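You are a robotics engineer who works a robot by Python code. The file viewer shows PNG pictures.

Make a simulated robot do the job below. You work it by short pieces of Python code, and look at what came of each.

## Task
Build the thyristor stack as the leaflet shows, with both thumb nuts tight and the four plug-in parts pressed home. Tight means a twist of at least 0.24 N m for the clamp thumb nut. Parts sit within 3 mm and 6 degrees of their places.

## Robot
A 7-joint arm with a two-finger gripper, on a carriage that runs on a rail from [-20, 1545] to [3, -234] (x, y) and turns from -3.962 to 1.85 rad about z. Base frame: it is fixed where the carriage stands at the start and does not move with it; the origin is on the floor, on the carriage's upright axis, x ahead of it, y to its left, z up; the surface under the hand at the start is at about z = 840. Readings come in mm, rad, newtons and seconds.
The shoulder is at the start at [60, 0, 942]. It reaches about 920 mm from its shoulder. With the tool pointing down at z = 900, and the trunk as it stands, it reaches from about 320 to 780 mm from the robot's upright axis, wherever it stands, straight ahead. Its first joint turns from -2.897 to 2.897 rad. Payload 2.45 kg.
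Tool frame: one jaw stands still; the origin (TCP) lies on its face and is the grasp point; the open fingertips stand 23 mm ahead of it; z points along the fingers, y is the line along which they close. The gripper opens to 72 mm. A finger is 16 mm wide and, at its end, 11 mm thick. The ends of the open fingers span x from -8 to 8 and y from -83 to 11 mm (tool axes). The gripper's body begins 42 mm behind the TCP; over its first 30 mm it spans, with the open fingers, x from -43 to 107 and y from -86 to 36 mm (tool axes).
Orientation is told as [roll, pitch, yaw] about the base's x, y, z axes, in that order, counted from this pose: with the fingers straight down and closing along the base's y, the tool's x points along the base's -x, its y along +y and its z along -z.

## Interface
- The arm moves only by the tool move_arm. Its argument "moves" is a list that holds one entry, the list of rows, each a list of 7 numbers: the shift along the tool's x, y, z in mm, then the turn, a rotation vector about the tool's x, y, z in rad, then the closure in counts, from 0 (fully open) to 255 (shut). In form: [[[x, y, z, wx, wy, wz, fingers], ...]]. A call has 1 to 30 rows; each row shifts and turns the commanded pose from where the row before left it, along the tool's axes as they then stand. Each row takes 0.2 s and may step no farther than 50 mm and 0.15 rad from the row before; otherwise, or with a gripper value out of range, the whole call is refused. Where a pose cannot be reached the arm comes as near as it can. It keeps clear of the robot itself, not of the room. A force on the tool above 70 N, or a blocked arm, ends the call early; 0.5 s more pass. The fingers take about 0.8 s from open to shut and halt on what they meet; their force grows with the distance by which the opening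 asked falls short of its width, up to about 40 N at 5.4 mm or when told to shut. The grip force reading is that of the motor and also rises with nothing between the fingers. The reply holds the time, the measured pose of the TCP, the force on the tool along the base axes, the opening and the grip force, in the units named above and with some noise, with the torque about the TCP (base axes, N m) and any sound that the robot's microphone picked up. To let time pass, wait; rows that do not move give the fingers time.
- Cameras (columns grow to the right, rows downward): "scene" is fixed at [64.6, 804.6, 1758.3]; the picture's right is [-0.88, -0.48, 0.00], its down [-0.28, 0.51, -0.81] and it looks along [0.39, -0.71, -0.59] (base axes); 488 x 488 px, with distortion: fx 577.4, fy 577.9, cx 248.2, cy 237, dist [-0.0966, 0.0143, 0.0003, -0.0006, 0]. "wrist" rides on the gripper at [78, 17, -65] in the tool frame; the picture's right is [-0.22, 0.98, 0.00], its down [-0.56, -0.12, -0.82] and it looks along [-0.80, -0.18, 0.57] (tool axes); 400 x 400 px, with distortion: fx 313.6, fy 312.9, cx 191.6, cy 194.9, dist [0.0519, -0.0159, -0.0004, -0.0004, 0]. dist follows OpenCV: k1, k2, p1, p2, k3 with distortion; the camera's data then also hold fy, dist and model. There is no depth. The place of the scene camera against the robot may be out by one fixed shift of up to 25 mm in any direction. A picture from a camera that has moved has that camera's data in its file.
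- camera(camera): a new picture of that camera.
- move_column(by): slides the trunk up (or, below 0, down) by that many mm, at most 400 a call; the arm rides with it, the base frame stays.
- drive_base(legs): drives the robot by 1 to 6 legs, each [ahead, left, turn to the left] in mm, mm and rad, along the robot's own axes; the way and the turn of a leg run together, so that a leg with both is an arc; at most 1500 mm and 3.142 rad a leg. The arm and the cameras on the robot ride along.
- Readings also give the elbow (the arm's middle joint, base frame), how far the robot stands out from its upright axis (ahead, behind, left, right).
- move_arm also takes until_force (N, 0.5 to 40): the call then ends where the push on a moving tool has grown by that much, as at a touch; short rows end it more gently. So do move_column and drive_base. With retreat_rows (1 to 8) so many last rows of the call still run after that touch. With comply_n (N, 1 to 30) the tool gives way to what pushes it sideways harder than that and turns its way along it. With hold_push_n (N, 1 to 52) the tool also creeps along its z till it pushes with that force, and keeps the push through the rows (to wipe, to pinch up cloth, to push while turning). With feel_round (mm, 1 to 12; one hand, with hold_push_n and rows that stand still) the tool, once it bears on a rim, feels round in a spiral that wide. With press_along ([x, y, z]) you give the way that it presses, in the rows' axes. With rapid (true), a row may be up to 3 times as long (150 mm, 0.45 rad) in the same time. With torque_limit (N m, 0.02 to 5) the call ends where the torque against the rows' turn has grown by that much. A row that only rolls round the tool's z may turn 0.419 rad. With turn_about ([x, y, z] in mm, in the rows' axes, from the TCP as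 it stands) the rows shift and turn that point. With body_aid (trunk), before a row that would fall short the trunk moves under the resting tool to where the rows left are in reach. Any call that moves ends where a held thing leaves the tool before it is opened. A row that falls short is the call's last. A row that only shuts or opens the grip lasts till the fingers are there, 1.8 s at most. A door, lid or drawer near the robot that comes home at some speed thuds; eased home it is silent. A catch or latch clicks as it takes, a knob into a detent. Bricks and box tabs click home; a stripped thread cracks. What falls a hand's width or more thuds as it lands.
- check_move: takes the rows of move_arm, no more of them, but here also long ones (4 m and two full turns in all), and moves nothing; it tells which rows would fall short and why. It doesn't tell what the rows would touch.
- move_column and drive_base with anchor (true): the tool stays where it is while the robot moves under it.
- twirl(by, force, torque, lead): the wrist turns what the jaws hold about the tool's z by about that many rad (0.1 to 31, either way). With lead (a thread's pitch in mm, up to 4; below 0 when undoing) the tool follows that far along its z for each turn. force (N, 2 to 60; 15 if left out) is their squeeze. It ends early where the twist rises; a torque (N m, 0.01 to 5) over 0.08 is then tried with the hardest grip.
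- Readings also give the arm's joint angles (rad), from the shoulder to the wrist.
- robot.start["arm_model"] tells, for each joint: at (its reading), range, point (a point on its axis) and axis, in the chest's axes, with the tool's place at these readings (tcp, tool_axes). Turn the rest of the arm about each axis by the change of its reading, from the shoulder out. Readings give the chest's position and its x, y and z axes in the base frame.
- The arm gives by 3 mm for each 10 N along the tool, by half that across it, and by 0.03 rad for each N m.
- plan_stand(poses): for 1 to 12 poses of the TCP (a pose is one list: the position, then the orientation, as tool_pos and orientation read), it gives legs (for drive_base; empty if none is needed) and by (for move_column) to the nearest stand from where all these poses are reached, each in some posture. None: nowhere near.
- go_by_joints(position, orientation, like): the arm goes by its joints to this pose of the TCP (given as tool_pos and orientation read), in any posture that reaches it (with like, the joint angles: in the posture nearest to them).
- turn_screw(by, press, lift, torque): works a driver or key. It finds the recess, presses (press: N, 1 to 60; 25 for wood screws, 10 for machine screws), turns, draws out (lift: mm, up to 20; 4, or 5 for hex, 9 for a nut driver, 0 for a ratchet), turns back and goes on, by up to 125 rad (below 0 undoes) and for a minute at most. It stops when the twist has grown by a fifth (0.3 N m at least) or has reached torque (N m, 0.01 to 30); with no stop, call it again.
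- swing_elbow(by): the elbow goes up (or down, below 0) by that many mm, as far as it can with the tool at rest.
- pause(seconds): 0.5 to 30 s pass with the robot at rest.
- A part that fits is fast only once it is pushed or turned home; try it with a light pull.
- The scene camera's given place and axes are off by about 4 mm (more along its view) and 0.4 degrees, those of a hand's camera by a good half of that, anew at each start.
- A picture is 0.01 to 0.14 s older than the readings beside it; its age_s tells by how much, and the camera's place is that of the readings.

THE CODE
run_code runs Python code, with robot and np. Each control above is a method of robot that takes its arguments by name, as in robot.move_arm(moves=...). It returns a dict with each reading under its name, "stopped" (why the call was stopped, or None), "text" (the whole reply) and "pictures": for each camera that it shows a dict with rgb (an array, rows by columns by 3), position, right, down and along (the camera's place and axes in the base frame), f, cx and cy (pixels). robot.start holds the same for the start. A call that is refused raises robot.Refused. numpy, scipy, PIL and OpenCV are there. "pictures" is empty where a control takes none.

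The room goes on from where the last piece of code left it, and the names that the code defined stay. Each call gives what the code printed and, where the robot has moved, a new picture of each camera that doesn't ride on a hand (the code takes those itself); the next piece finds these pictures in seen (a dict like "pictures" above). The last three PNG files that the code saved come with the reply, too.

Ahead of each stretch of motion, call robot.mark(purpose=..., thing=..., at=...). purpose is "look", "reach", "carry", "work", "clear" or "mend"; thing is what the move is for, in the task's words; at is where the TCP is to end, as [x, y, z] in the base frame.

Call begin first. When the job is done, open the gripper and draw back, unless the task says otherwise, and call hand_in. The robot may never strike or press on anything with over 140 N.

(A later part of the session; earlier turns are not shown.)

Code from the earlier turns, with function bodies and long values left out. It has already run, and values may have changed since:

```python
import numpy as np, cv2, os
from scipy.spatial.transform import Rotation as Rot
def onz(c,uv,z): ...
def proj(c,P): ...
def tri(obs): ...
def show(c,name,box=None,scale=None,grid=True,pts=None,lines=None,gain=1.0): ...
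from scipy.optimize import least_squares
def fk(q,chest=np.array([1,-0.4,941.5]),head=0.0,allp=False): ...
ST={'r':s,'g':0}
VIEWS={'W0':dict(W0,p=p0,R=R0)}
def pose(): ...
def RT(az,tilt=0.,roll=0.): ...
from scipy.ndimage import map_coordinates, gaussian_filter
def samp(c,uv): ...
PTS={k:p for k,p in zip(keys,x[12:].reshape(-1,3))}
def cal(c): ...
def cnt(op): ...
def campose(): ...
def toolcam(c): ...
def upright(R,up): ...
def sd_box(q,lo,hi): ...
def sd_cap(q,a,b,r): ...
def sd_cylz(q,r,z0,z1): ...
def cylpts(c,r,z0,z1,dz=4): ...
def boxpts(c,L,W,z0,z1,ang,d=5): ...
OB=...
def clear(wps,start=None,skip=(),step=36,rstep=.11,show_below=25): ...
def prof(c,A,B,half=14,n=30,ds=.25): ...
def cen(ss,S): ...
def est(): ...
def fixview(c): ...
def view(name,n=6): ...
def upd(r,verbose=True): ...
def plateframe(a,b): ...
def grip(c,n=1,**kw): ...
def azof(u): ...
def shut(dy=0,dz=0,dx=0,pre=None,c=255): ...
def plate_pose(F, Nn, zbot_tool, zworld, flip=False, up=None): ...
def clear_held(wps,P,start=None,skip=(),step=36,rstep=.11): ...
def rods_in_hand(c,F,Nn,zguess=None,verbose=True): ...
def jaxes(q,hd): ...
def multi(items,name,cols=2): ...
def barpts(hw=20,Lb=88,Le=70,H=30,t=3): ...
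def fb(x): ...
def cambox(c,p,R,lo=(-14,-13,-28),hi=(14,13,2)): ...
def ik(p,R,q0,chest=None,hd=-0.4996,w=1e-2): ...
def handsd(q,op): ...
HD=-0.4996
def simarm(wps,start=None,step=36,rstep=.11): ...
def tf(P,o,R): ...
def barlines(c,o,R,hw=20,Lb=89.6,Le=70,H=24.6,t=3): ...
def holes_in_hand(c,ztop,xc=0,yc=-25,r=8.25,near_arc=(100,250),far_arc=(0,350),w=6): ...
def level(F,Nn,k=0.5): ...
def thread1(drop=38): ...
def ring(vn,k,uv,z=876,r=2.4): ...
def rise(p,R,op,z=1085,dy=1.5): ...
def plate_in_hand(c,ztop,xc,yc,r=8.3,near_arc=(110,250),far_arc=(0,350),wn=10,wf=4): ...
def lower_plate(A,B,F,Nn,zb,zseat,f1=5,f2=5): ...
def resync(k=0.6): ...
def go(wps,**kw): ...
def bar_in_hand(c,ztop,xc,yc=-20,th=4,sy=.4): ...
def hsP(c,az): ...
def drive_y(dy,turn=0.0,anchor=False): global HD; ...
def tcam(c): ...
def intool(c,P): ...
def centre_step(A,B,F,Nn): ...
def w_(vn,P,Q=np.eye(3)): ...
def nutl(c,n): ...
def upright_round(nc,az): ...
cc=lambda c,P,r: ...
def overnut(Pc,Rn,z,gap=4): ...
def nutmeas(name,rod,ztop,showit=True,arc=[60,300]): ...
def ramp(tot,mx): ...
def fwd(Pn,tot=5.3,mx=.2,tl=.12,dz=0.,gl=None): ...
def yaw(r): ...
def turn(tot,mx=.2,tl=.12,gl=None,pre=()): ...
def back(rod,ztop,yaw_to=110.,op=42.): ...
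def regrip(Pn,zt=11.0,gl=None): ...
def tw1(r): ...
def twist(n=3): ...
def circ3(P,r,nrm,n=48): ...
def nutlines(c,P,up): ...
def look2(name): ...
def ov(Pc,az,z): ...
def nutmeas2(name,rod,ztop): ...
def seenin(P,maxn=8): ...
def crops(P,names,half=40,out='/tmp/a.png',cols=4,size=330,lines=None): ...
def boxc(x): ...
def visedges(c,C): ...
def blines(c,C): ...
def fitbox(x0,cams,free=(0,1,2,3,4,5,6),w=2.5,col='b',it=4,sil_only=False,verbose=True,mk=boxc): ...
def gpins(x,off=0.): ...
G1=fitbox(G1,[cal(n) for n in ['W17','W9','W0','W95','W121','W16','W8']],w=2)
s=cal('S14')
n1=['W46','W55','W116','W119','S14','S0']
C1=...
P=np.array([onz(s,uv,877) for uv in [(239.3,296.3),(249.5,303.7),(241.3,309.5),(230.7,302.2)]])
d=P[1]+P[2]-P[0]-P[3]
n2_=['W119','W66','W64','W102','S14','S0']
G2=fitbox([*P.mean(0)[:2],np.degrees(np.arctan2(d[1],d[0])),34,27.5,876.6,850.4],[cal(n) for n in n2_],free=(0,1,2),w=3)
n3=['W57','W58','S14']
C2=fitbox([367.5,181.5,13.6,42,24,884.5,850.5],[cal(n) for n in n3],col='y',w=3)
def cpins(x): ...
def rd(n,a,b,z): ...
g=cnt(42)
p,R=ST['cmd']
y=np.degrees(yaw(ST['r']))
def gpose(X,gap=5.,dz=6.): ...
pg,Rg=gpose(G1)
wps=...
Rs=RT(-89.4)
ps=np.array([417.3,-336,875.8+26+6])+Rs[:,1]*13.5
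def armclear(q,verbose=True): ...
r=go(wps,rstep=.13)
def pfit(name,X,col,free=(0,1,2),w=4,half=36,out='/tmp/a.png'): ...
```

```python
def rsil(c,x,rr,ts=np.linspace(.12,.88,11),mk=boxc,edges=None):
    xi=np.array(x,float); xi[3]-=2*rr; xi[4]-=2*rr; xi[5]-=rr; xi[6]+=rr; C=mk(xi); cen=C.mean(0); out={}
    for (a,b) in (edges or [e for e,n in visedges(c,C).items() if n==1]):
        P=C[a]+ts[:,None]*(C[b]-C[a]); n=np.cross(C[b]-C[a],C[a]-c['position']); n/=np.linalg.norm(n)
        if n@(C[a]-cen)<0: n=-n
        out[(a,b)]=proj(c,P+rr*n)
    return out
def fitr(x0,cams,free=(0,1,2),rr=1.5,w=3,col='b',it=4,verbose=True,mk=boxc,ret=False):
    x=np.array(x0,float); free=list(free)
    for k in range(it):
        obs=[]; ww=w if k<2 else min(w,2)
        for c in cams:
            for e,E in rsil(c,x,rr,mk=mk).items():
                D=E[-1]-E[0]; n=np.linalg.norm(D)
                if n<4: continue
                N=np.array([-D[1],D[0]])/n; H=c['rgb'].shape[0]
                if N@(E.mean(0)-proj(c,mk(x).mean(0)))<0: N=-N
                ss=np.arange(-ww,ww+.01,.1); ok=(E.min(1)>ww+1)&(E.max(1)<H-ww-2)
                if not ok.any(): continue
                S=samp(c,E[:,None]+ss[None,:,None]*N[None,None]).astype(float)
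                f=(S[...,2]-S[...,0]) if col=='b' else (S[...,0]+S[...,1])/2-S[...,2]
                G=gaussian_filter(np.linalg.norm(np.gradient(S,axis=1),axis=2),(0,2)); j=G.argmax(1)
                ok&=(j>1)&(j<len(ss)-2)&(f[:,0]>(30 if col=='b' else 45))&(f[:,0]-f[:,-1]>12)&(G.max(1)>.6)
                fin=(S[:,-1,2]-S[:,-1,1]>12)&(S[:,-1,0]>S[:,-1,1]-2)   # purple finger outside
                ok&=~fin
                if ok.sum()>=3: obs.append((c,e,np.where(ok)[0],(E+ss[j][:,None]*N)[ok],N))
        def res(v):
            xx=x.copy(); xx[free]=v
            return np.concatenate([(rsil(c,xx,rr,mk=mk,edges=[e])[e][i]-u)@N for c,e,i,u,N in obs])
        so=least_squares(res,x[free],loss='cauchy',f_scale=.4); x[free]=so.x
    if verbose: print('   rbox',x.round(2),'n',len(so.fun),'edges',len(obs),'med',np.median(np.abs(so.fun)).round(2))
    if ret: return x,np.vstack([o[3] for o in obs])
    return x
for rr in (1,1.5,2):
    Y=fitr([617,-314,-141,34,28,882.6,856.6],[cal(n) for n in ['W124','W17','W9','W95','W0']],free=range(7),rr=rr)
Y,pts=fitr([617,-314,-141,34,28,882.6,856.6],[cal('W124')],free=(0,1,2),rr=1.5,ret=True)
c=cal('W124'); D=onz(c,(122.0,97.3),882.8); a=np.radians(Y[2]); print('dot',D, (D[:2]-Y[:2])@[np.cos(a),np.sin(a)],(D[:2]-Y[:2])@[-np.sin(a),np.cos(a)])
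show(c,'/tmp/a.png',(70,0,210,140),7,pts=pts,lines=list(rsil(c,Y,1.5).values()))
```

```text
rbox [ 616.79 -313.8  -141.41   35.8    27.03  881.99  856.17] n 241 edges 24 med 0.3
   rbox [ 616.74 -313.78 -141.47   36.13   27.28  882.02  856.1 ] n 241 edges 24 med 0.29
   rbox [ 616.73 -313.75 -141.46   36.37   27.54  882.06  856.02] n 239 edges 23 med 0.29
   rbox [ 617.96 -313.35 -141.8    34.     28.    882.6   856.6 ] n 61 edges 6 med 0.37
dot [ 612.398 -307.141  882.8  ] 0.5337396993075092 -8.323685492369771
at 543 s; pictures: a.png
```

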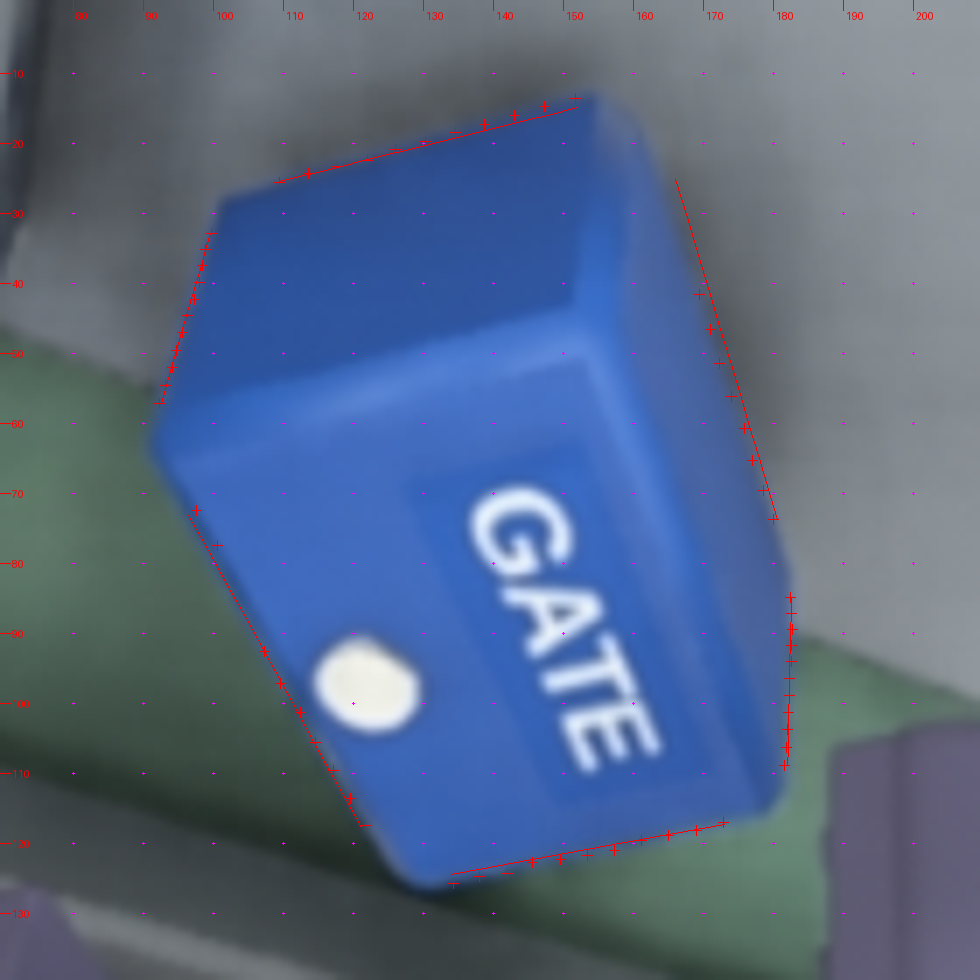

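```python
G1=fitr([617,-314,-141.5,36,27.8,882.0,856.0],[cal('W124')],rr=2)
ST['cmd']=est(); pg,Rg=gpose(G1,gap=5.5,dz=6)
r=go([(pg+[0,0,22],Rg),(pg,Rg)],step=16); armclear(r['joint angles'])
def rfit(name,X,col,rr=2,free=(0,1,2),w=3,half=32,out='/tmp/a.png'):
    view(name); c=cal(name); Y,pts=fitr(X,[c],free=free,col=col,w=w,rr=rr,ret=True)
    u=proj(c,np.r_[Y[:2],(Y[5]+Y[6])/2]); h=half*c['f']/np.linalg.norm(np.r_[Y[:2],Y[5]]-c['position'])
    show(c,out,(u[0]-h,u[1]-h,u[0]+h,u[1]+h),max(2,int(500/h)),pts=pts,lines=list(rsil(c,Y,rr).values()))
    p1,R1=toolcam(VIEWS[name]); T=intool(name,np.r_[Y[:2],Y[5]]); da=(Y[2]-np.degrees(np.arctan2(-R1[1,0],-R1[0,0]))+180)%360-180
    print('   top in tool',T.round(2),'daz',round(da,2)); return Y,T,da
Y,T,da=rfit('W125',G1,'b')
```

```text
rbox [ 617.11 -313.64 -141.81   36.     27.8   882.    856.  ] n 65 edges 6 med 0.37
t 544.6 pos [627.9, -327.1, 887.3] F [0.1, -0.3, 0.2] T [-0.05, 0.0, -0.02] open 42.0 gf 0.0 q [-0.97  1.28 -1.08  1.56  0.87  1.3   1.17] 
   rows 4 est [ 627.1 -326.7  887.2] err [-2.   2.2 -0.8] [ 1.  -4.   2.5] est-cmd [-2.   2.2 -0.8]
   arm clear {'upper': 168, 'hub': 159, 'root': 97, 'fore': 49} elbow [ 422. -110. 1203.]
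   rbox [ 616.11 -313.5  -139.88   36.     27.8   882.    856.  ] n 49 edges 5 med 0.18
   top in tool [ -0.44 -17.2    5.12] daz 1.77
at 545 s; pictures: scene, a.png
```

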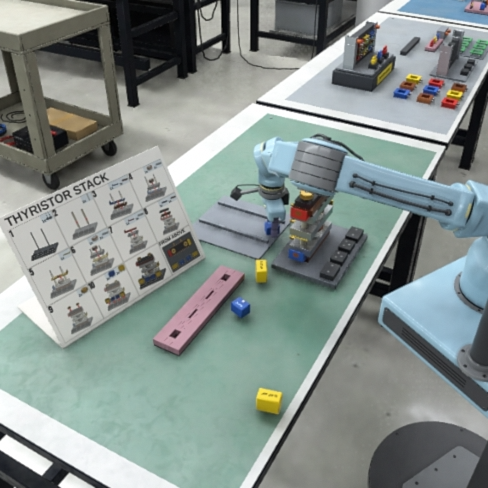

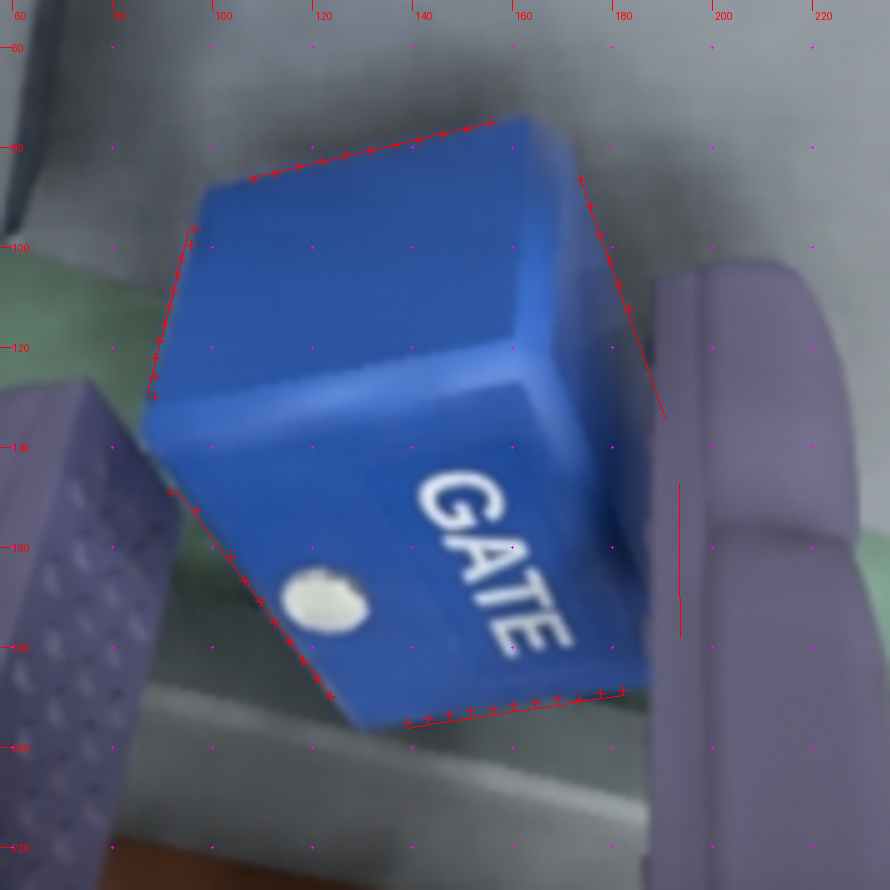

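```python
r=shut(dy=-2.6,pre=cnt(35))
def vcam(name):
    # wrist camera in a tool-fixed, z-up frame (x ahead = -tool x, y = tool y, z = -tool z)
    t=tcam(VIEWS[name]); M=np.diag([-1.,1,-1]); t=dict(t)
    for k in ['position','right','down','along']: t[k]=M@t[k]
    return t
def boxt(x):
    C=boxc(x[:7]); cen=C.mean(0); return cen+(C-cen)@Rot.from_euler('y',x[7],degrees=True).as_matrix().T
def inhand(name,dims,top,x0,col,rr=2,free=(0,1),out='/tmp/a.png'):
    view(name); c=vcam(name); X=[x0,-dims[1]/2+.3,0,dims[0],dims[1],-top,-top-dims[2],0]
    Y,pts=fitr(X,[c],free=free,col=col,rr=rr,ret=True,mk=boxt,w=3)
    show(c,out,(60,40,230,230),5,pts=pts,lines=list(rsil(c,Y,rr,mk=boxt).values())); return Y
GD=(36,27.8,26)
p1,R1=campose(); top=p1[2]-882.0; print('top',top)
H=inhand('W126',GD,top,0.4,'b')
fitr(H,[vcam('W126')],free=(0,1,2,7),rr=2,mk=boxt);
```

```text
t 545.3 pos [625.7, -323.4, 887.0] F [-0.6, 0.5, 0.1] T [-0.01, 0.0, -0.05] open 27.2 gf 39.0 q [-0.98  1.28 -1.1   1.57  0.88  1.32  1.16] 
top 5.753274878025195
   rbox [  0.92 -13.73   0.    36.    27.8   -5.75 -31.75   0.  ] n 39 edges 5 med 0.21
   rbox [  0.9  -13.83  -0.9   36.    27.8   -5.75 -31.75   0.85] n 38 edges 5 med 0.28
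at 545 s; pictures: scene, a.png
```

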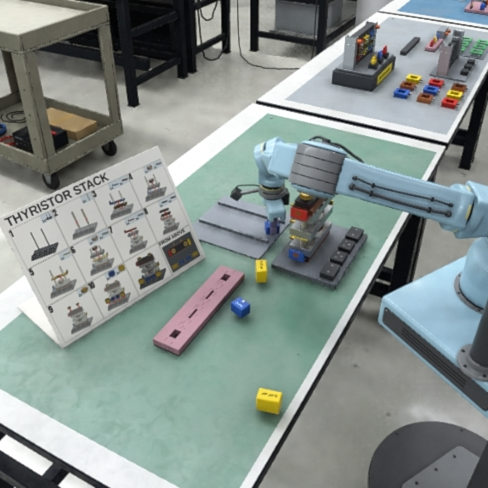

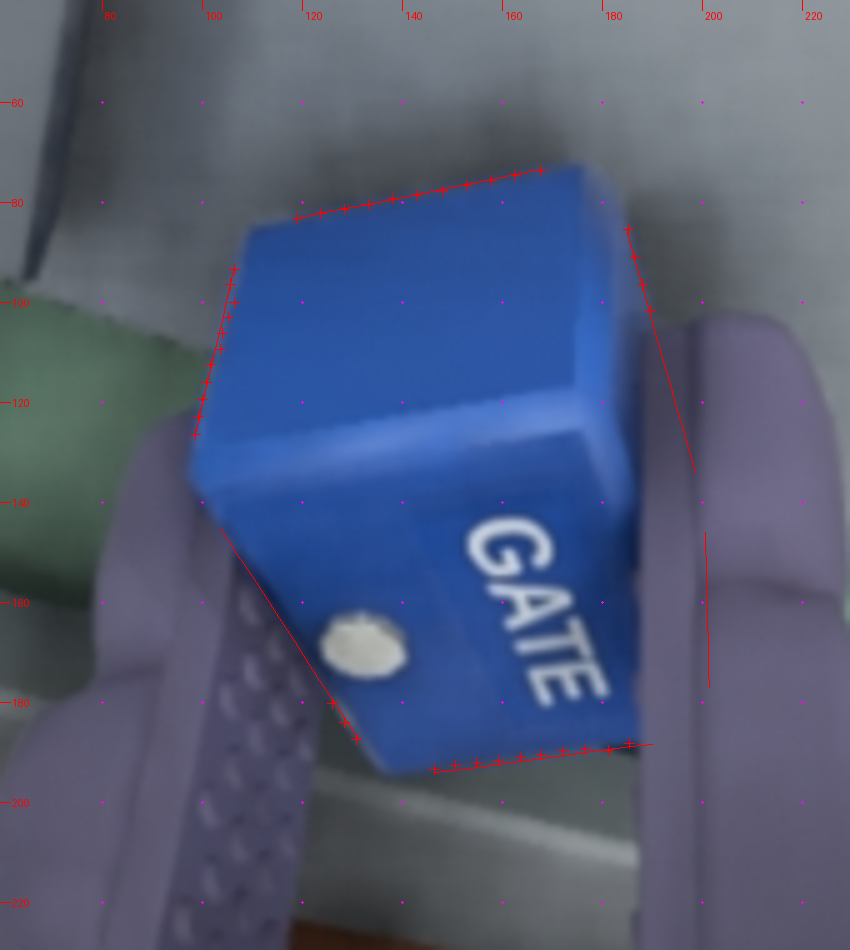

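```python
M3=np.diag([-1.,1,-1])
def heldpts(H): return np.vstack([boxpts(H[:2],H[3],H[4],H[6],H[5],0,4),boxpts(H[:2],26,12,H[6]-10,H[6]-9,0,4)])@M3
SOCK={'gR':np.array([417.0,-336.05,875.6]),'gL':np.array([416.6,-282.5,875.6]),'cR':np.array([418.2,-393.55,875.4]),'cL':np.array([416.4,-225.65,875.6])}
def spose(S,H,gap): return S+[0,0,gap]-Rs@(M3@np.array([H[0],H[1],H[6]]))
HELD=heldpts(H); ST['cmd']=est(); p,R=ST['cmd']; ph=spose(SOCK['gR'],H,30); print(ph)
wps=[(p+[1,-1,25],R),(p+[16,-16,120],RT(-140)),(np.array([600,-345,1105.]),RT(-128)),(np.array([505,-340,1125.]),RT(-106)),(np.array([412,-336,1085.]),RT(-92)),(ph+[-18,0,70],Rs),(ph,Rs)]
clear(wps,start=ST['cmd'],skip=('gate1',),step=40); clear_held(wps,HELD,skip=('gate1',),step=40); simarm(wps,step=40); go(wps,step=40,dry=True)
```

```text
[ 430.717 -334.983  937.353]
  clearances [((10.2, 0.25), ('stack', 'body')), ((13.6, 17), ('stack', 'flange')), ((14.1, 17), ('stack', 'cam')), ((21.9, 17), ('stack', 'brk')), ((23.2, 0.25), ('rack', 'fix')), ((23.2, 0.25), ('rack', 'mov'))] rows 17
  held clearances {'base': (25.4, 0.3), 'sockets': (18.6, 17), 'rack': (6.5, 0.3)} rows 17
   sim q [-0.94  0.77 -0.83  2.28  0.95  0.7   0.11] err 0.0 min arm clear 58
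   arm clear {'upper': 297, 'hub': 318, 'root': 229, 'fore': 58} elbow [ 340. -157. 1377.]
17 every row is in reach
at 545 s; pictures: scene
```

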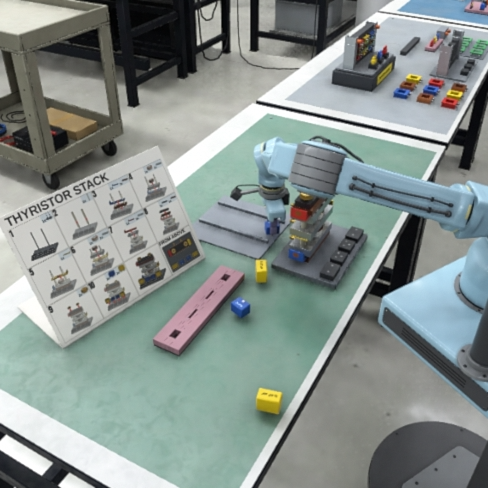

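```python
robot.mark(purpose='carry',thing='blue gate plug-in',at=spose(SOCK['gR'],H,0).tolist())
r=go(wps,step=40); armclear(r['joint angles']); OB.pop('gate1',None)
def holes(key):
    S=SOCK[key]; pat=[(-9,5.5),(9,5.5),(0,-5.5)] if key[0]=='g' else [(-13,0),(13,0)]
    return np.array([S-Rs[:,0]*u+Rs[:,1]*v for u,v in pat])
view('W127'); c=cal('W127')
allh=np.vstack([holes(k) for k in SOCK])
show(c,'/tmp/a.png',scale=3,pts=proj(c,allh),gain=1.5)
```

```text
t 549.2 pos [431.3, -337.2, 937.9] F [0.2, 0.2, -0.5] T [0.02, -0.03, 0.01] open 27.2 gf 39.9 q [-0.92  0.76 -0.81  2.27  0.93  0.69  0.13] 
   rows 17 est [ 431.6 -337.8  938. ] err [ 0.9 -2.8  0.6] [1.8 0.9 0.1] est-cmd [ 0.9 -2.8  0.6]
   arm clear {'upper': 298, 'hub': 319, 'root': 230, 'fore': 58} elbow [ 339. -162. 1380.]
at 549 s; pictures: scene, a.png
```

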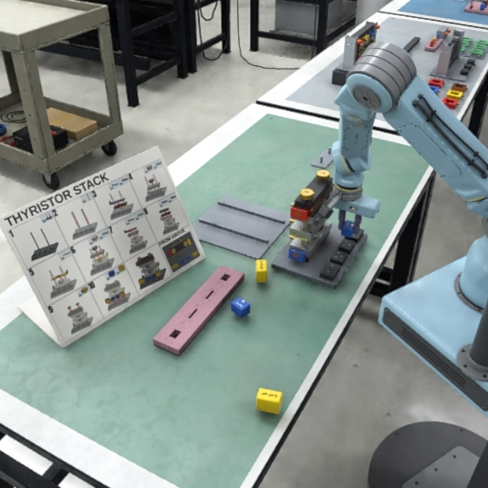

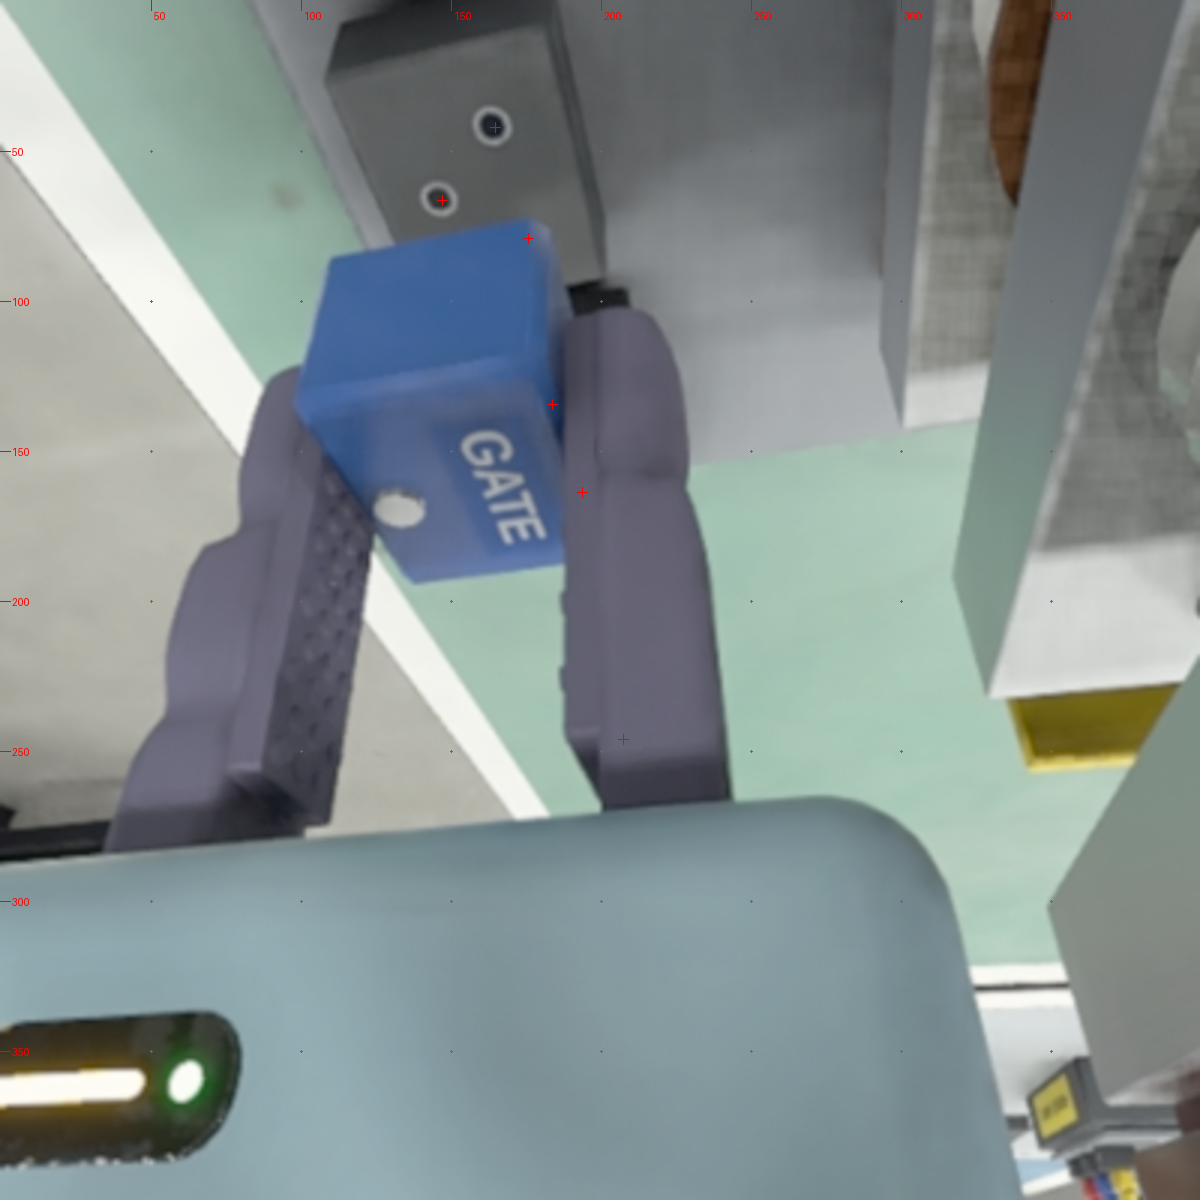

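```python
def ringc(c,P,r=2.4):
    # centre of a bright ring on a level face
    t=np.linspace(0,2*np.pi,36,endpoint=False); B=np.c_[np.cos(t),np.sin(t),0*t]
    def sc(d):
        Q=np.array(P)+[d[0],d[1],0]
        f=lambda rr:samp(c,proj(c,Q+rr*B)[None])[0].mean(-1).mean()
        return -(f(r)-.5*f(r*.45)-.5*f(r*1.6))
    best=min(((sc((a,b)),a,b) for a in np.arange(-2,2.1,.5) for b in np.arange(-2,2.1,.5)))
    from scipy.optimize import minimize
    o=minimize(sc,best[1:],method='Nelder-Mead',options=dict(xatol=.02,fatol=.01,initial_simplex=np.array(best[1:])+[[0,0],[.3,0],[0,.3]]))
    return np.r_[o.x,0],-o.fun
hs=holes('gR'); ds=[ringc(c,hs[i]) for i in (0,2)]; print(ds)
dS=np.mean([d[0] for d in ds],0)
def toff(name,S,H):
    # world offset that brings the held part's base centre onto socket S
    p1,R1=toolcam(VIEWS[name]); return S-(p1+R1@(M3@np.array([H[0],H[1],H[6]]))),R1
o,R1=toff('W127',SOCK['gR']+dS,H); print('offset',o, 'rot',Rot.from_matrix(Rs@R1.T).as_rotvec())
H2=inhand('W128',GD,-H[5],H[0],'b')
def relmove(dw,R1,n=2,rot=None,g=255,**kw):
    d=R1.T@np.array(dw,float); rv=np.zeros(3) if rot is None else rot
    rows=[[*map(float,d/n),*map(float,rv/n),g]]*n
    r=upd(robot.move_arm(moves=[rows],**kw)); ST['cmd']=est(); return r
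r=relmove(o+[0,0,13],R1,n=3,rot=Rot.from_matrix(R1.T@Rs).as_rotvec()*.6)
view('W129'); o,R1=toff('W129',SOCK['gR']+dS,H); print('offset',o, 'rot',Rot.from_matrix(Rs@R1.T).as_rotvec())
c=cal('W129'); show(c,'/tmp/a.png',(70,0,250,180),6,pts=proj(c,allh+dS),gain=1.5)
```

```text
[(array([-0.392,  0.229,  0.   ]), np.float64(68.57998383711956)), (array([-0.393,  0.267,  0.   ]), np.float64(65.16762780988236))]
offset [ -1.259   3.02  -30.621] rot [-0.002 -0.    -0.   ]
   rbox [  1.   -13.32   0.    36.    27.8   -5.75 -31.75   0.  ] n 36 edges 4 med 0.56
t 550.2 pos [430.2, -332.9, 919.0] F [0.4, -1.1, -0.9] T [0.01, 0.0, 0.04] open 27.2 gf 39.8 q [-0.9   0.79 -0.76  2.28  1.    0.65  0.09] 
offset [ -0.827  -1.343 -12.078] rot [-0.003 -0.003 -0.   ]
at 550 s; pictures: scene, a.png
```

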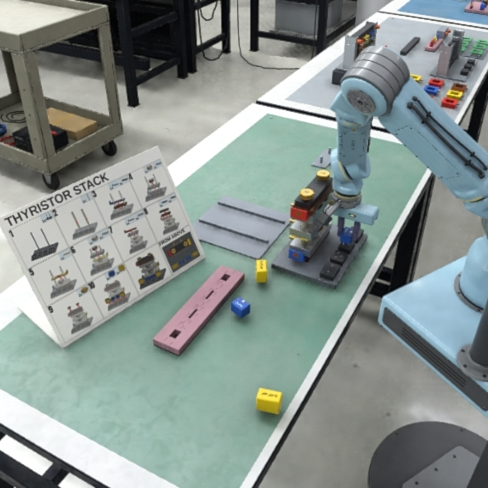

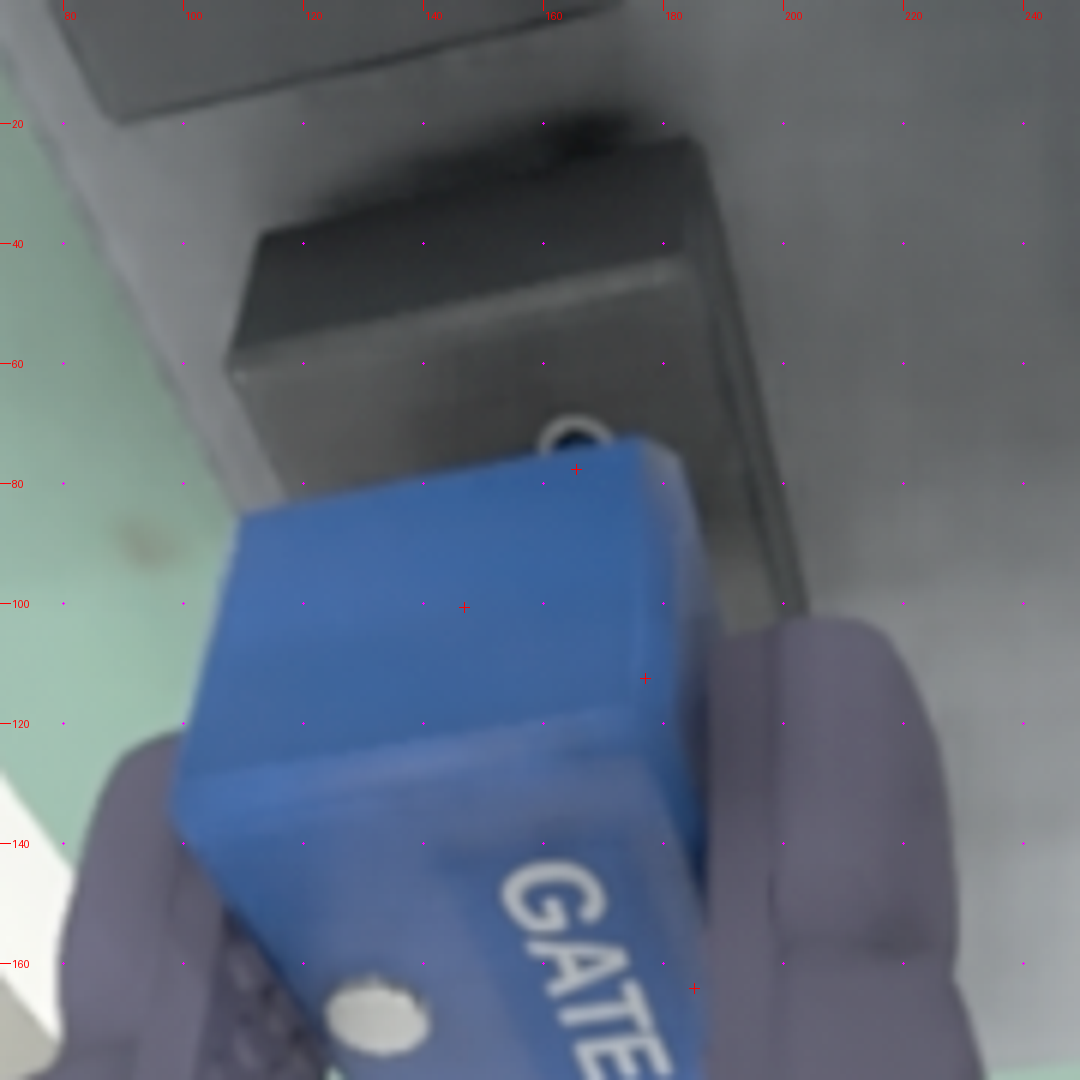

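```python
d0=R1.T@np.array([-0.6,-0.4,-0.5])
rows=[[*map(float,d0),0.,0.,0.,255]]+[[0.,0.,2.,0.,0.,0.,255]]*7
r=upd(robot.move_arm(moves=[rows],until_force=6)); ST['cmd']=est()
view('W130'); o,R1=toff('W130',SOCK['gR']+dS,H); print('offset',o); print(r['text'][-400:])
c=cal('W130'); show(c,'/tmp/a.png',(70,20,250,200),6,pts=proj(c,allh+dS),gain=1.5)
```

```text
t 552.0 pos [430.8, -335.1, 913.4] F [0.8, -2.4, -0.9] T [-0.11, -0.11, 0.08] open 27.2 gf 39.9 q [-0.88  0.8  -0.74  2.28  1.06  0.62  0.05] STOP stopped in row 7: the force on the tool changed by as much as was asked; the commanded pose now lies on the row's line, as far along as the tool got
offset [-0.492  1.247 -6.64 ]
ravel left (down, up): [-586.0, 4.0]
robot x, y, heading: [2.9, -234.1, -0.495]
stands out: [487.0, 1078.0, 1793.0, 245.0]
chest position: [2.4, -230.8, 1102.0]
chest axes: [[0.8785, -0.4778, -0.0002], [0.4778, 0.8785, 0.0001], [0.0001, -0.0002, 1.0]]
stopped in row 7: the force on the tool changed by as much as was asked; the commanded pose now lies on the row's line, as far along as the tool got
at 552 s; pictures: scene, a.png
```

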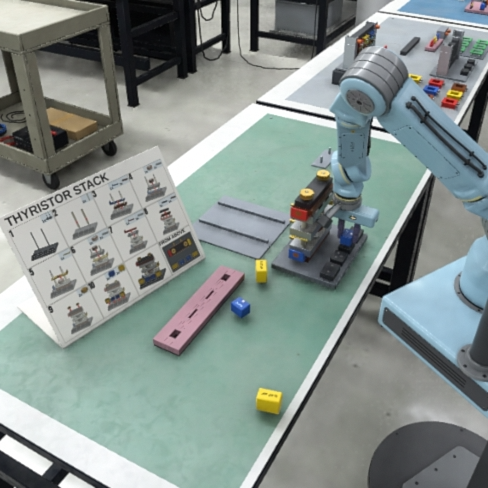

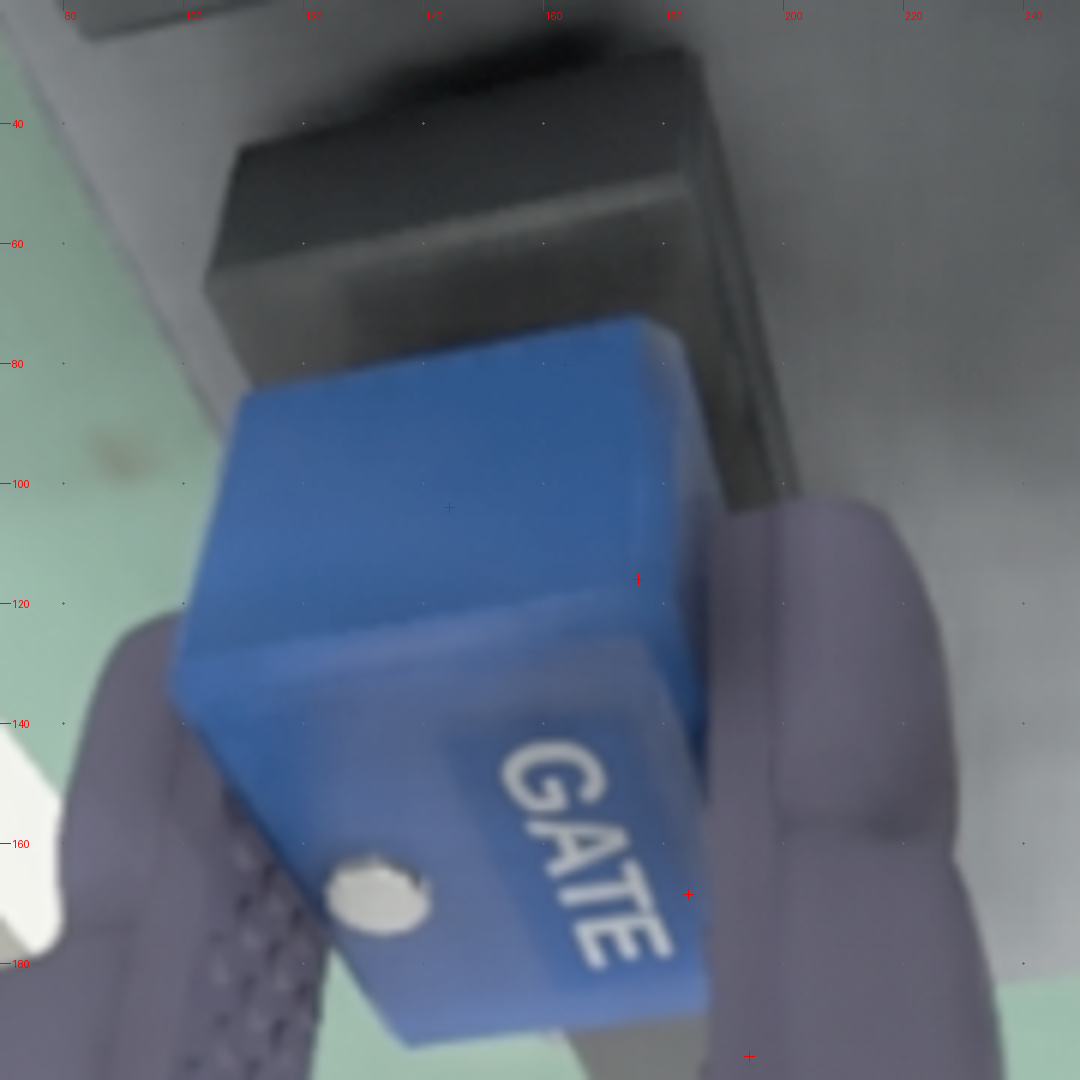

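```python
robot.mark(purpose='work',thing='blue gate plug-in',at=spose(SOCK['gR'],H,0).tolist())
r=upd(robot.move_arm(moves=[[[0.]*6+[255]]*6],hold_push_n=25)); ST['cmd']=est()
view('W131'); o,R1=toff('W131',SOCK['gR']+dS,H); print('offset',o); print(r['text'])
c=cal('W131'); show(c,'/tmp/a.png',(70,20,250,200),6,gain=1.5)
fitr(H,[vcam('W131')],free=(1,5,6),rr=2,mk=boxt);
```

```text
t 553.5 pos [430.1, -336.0, 906.9] F [5.52, -2.83, 14.15] T [0.07, 0.09, 0.1] open 27.2 gf 39.7 q [-0.86  0.82 -0.72  2.28  1.08  0.62  0.04] 
   extra {'heard': 'snap'}
offset [-0.638  0.708  0.66 ]
time: 553.5
tool_pos: [430.1, -336.0, 906.9]
orientation: [0.0, -0.002, -1.556]
contact_force: [5.1, -2.3, 25.4]
mean force: [5.52, -2.83, 14.15]
torque: [0.07, 0.09, 0.1]
opening: 27.2
grasp_force: 39.7
joint angles: [-0.864, 0.815, -0.721, 2.276, 1.077, 0.618, 0.038]
elbow: [357.7, -168.6, 1359.4]
joints allow a turn about the tool's z of: [3.491, -5.411]
trunk travel left (down, up): [-586.0, 4.0]
robot x, y, heading: [2.9, -234.1, -0.495]
stands out: [489.0, 1078.0, 1793.0, 245.0]
chest position: [2.9, -232.3, 1103.2]
chest axes: [[0.8785, -0.4777, 0.0005], [0.4777, 0.8785, 0.0002], [-0.0005, 0.0, 1.0]]
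heard: snap
   rbox [  0.92 -13.35   0.    36.    27.8   -6.03 -31.64   0.  ] n 36 edges 4 med 0.1
at 553 s; pictures: scene, a.png
```

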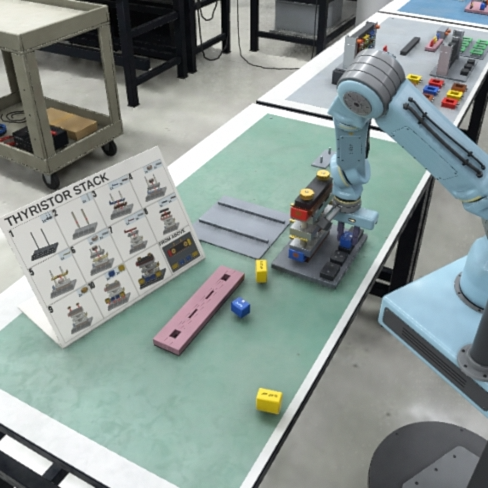

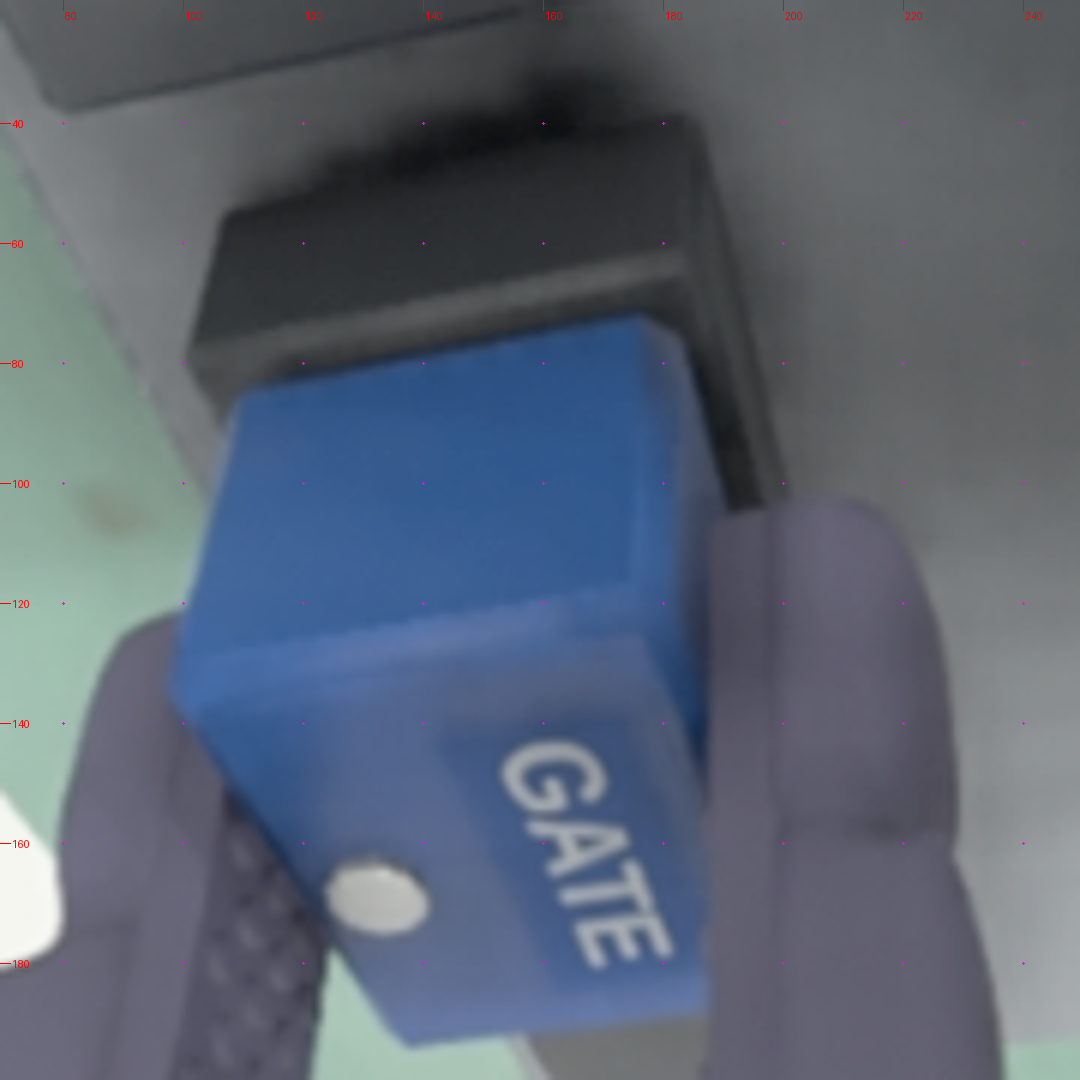

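```python
def pulltest(name,S,H,Ft=-4.):
    F0=ST['r']['contact_force'][2]; d1=F0*.3-.3
    r=upd(robot.move_arm(moves=[[[0.,0.,-d1/2,0.,0.,0.,255]]*2])); F1=r['contact_force'][2]
    d2=float(np.clip((F1-Ft)*.3,0,4))
    r=upd(robot.move_arm(moves=[[[0.,0.,-d2,0.,0.,0.,255],[0.]*6+[255],[0.]*6+[255]]])); ST['cmd']=est()
    view(name); o,R1=toff(name,S,H); print('   pull',F0,F1,r['mean force'],'offset',o)
    return r
r=pulltest('W132',SOCK['gR']+dS,H)
multi([(cal('W131'),(90,30,210,130),5,dict(gain=1.5)),(cal('W132'),(90,30,210,130),5,dict(gain=1.5))],'/tmp/a.png')
```

```text
t 554.0 pos [430.1, -336.0, 906.9] F [6.9, -3.3, 4.1] T [-0.01, -0.08, 0.1] open 27.2 gf 39.8 q [-0.86  0.81 -0.72  2.28  1.08  0.61  0.04] 
t 554.7 pos [430.0, -336.0, 907.0] F [7.18, -3.61, -3.48] T [-0.01, -0.25, 0.05] open 27.2 gf 39.7 q [-0.86  0.81 -0.72  2.28  1.09  0.61  0.03] 
   pull 25.4 4.1 [7.18, -3.61, -3.48] offset [0.139 0.96  0.834]
at 555 s; pictures: scene, a.png
```

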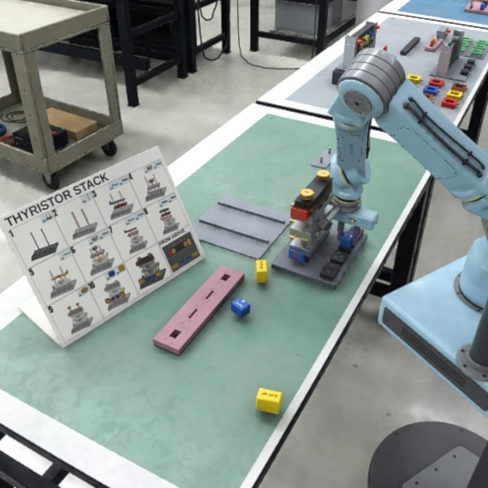

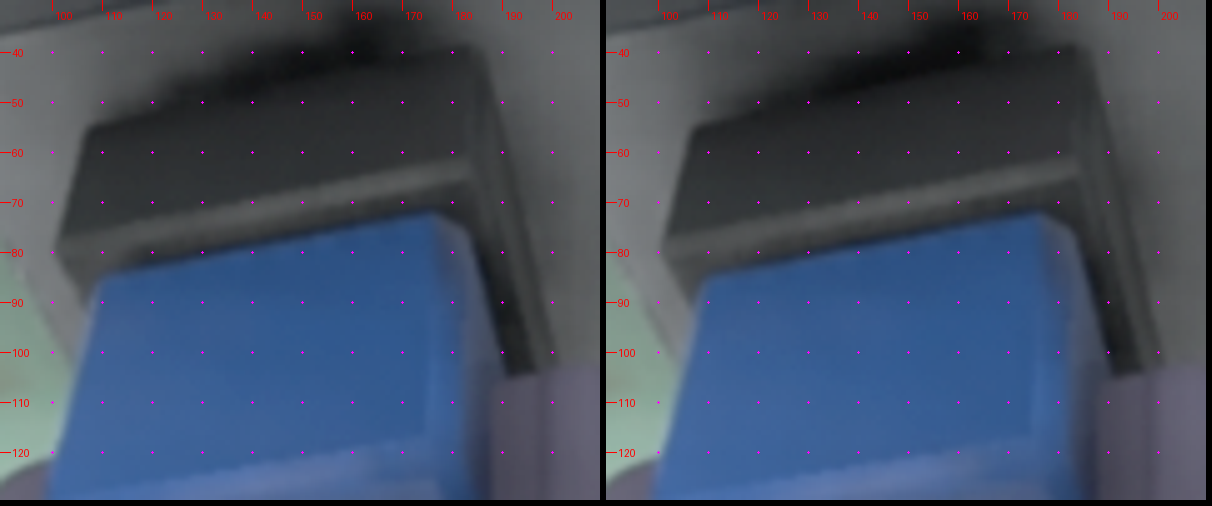

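```python
Pl,e=tri([(cal('W99'),(302,230)),(cal('S14'),(180,253))]); print(Pl,e)
L=seenin(Pl,12); print(L)
crops(Pl,[x[1] for x in L],half=75,cols=4,size=350)
```

```text
[756.85  -95.002 882.143] [array([ 0.5, -1.2]), array([-0.4, -0.7])]
[(1.25, 'W8', [374.0, 82.0]), (1.25, 'W9', [375.0, 98.0]), (1.47, 'W22', [11.0, 220.0]), (1.49, 'W64', [10.0, 217.0]), (1.5, 'W35', [18.0, 207.0]), (1.5, 'W54', [22.0, 209.0]), (1.51, 'W21', [17.0, 205.0]), (1.51, 'W40', [14.0, 203.0]), (1.51, 'W60', [12.0, 204.0]), (1.51, 'W70', [13.0, 205.0]), (1.57, 'W20', [24.0, 181.0]), (1.61, 'W102', [205.0, 231.0])]
at 555 s; pictures: a.png
```

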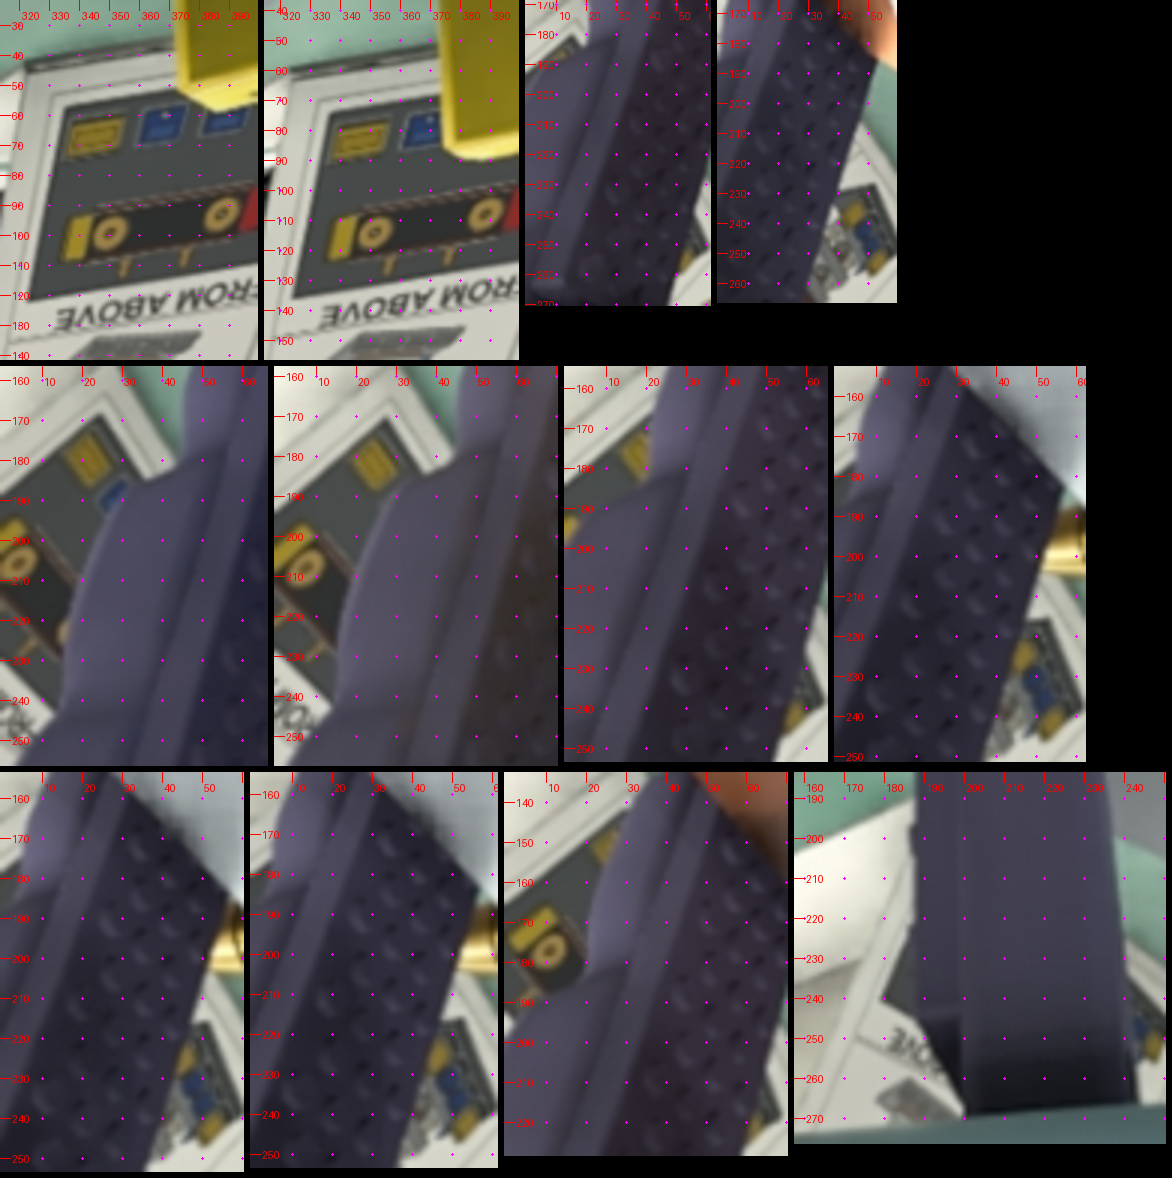

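```python
OB['inR']=boxpts(SOCK['gR'][:2],36,28,875,902,90.6,3)
CD=(42,24,34)
C1=np.array([559.2,-145.7,120.4,43,24,884.5,850.3]); g=cnt(40)
ST['cmd']=est(); p,R=ST['cmd']; pg,Rg=gpose(C1,gap=7,dz=4); print(pg)
def leave(p,R,g): return [(p+R[:,1]*2.5+[0,0,2],R,g),(p+R[:,1]*2.5+[0,0,24],R,g)]
wps=leave(p,R,g)+[(np.array([405,-315,985.]),RT(-75),g),(np.array([405,-255,1035.]),RT(-30),g),(np.array([450,-175,1045.]),RT(35),g),(np.array([525,-150,1030.]),RT(100),g),(pg+[0,4,80],RT(118),g),(pg+[0,0,40],Rg,g)]
ST['g']=g; clear(wps+[(pg,Rg)],start=ST['cmd'],rstep=.14,show_below=35); simarm(wps+[(pg,Rg)],rstep=.14); go(wps,dry=True,rstep=.14); ST['g']=255
```

```text
[ 542.812 -155.315  888.5  ]
  clearances [((-0.3, 0.25), ('inR', 'fix')), ((4.5, 17.5), ('stack', 'mov')), ((7.0, 29), ('cap1', 'fix')), ((9.1, 30), ('cap1', 'mov')), ((9.4, 1), ('stack', 'flange')), ((10.4, 1), ('inR', 'mov')), ((10.6, 1), ('stack', 'cam')), ((10.7, 0.25), ('sockets', 'fix'))] rows 30
   sim q [-0.73  0.83 -0.03  1.87 -0.08  0.51 -2.06] err 0.0 min arm clear 43
   arm clear {'upper': 263, 'hub': 275, 'root': 194, 'fore': 43} elbow [ 372. -186. 1347.]
29 every row is in reach
at 555 s; pictures: scene
```

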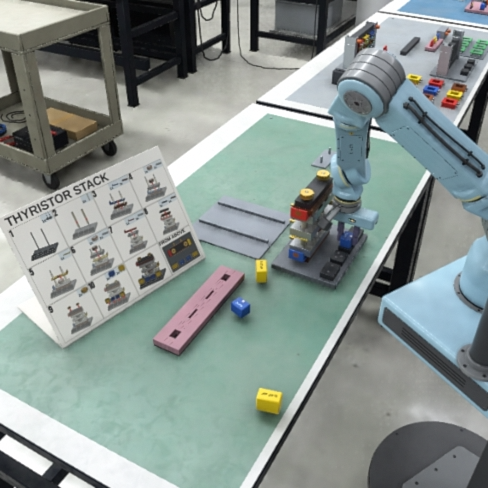

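```python
wps=leave(p,R,g)+[(np.array([403,-315,985.]),RT(-75),g),(np.array([395,-240,1040.]),RT(-30),g),(np.array([440,-140,1055.]),RT(35),g),(np.array([522,-135,1030.]),RT(100),g),(pg+[0,4,80],RT(118),g),(pg+[0,0,40],Rg,g)]
ST['g']=g; clear(wps,start=ST['cmd'],rstep=.14,show_below=35,skip=('inR','sockets')); ST['g']=255
robot.mark(purpose='clear',thing='blue gate plug-in',at=wps[1][0].tolist())
grip(g); ST['cmd']=est()
robot.mark(purpose='reach',thing='yellow cap plug-in',at=pg.tolist())
r=go(wps,rstep=.14); armclear(r['joint angles'])
C1,T,da=rfit('W133',C1,'y',rr=1.5,w=5,half=38)
```

```text
clearances [((9.4, 1), ('stack', 'flange')), ((10.6, 1), ('stack', 'cam')), ((15.7, 1), ('stack', 'body')), ((18.4, 0.75), ('stack', 'brk')), ((22.1, 29), ('cap1', 'fix')), ((22.9, 29), ('cap1', 'mov')), ((25.1, 1), ('nut1', 'flange')), ((27.9, 26.5), ('nutL', 'cam'))] rows 29
t 555.7 pos [430.5, -335.9, 907.0] F [0.97, -0.19, -0.4] T [0.02, -0.03, -0.06] open 39.7 gf 0.1 q [-0.86  0.81 -0.72  2.28  1.08  0.61  0.04] 
t 562.1 pos [540.5, -154.3, 928.3] F [-0.5, 0.2, -0.5] T [0.01, 0.01, -0.01] open 39.7 gf 0.0 q [-0.74  0.75 -0.03  1.88 -0.11  0.6  -2.07] 
   rows 29 est [ 540.7 -154.   928.5] err [-2.1  1.3  0. ] [-0.6  3.9 -5.8] est-cmd [-2.1  1.3  0. ]
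   arm clear {'upper': 287, 'hub': 306, 'root': 227, 'fore': 73} elbow [ 350. -189. 1373.]
   rbox [ 557.34 -144.77  119.54   43.     24.    884.5   850.3 ] n 37 edges 4 med 0.13
   top in tool [  0.41 -19.21  43.96] daz -0.56
at 562 s; pictures: scene, a.png
```

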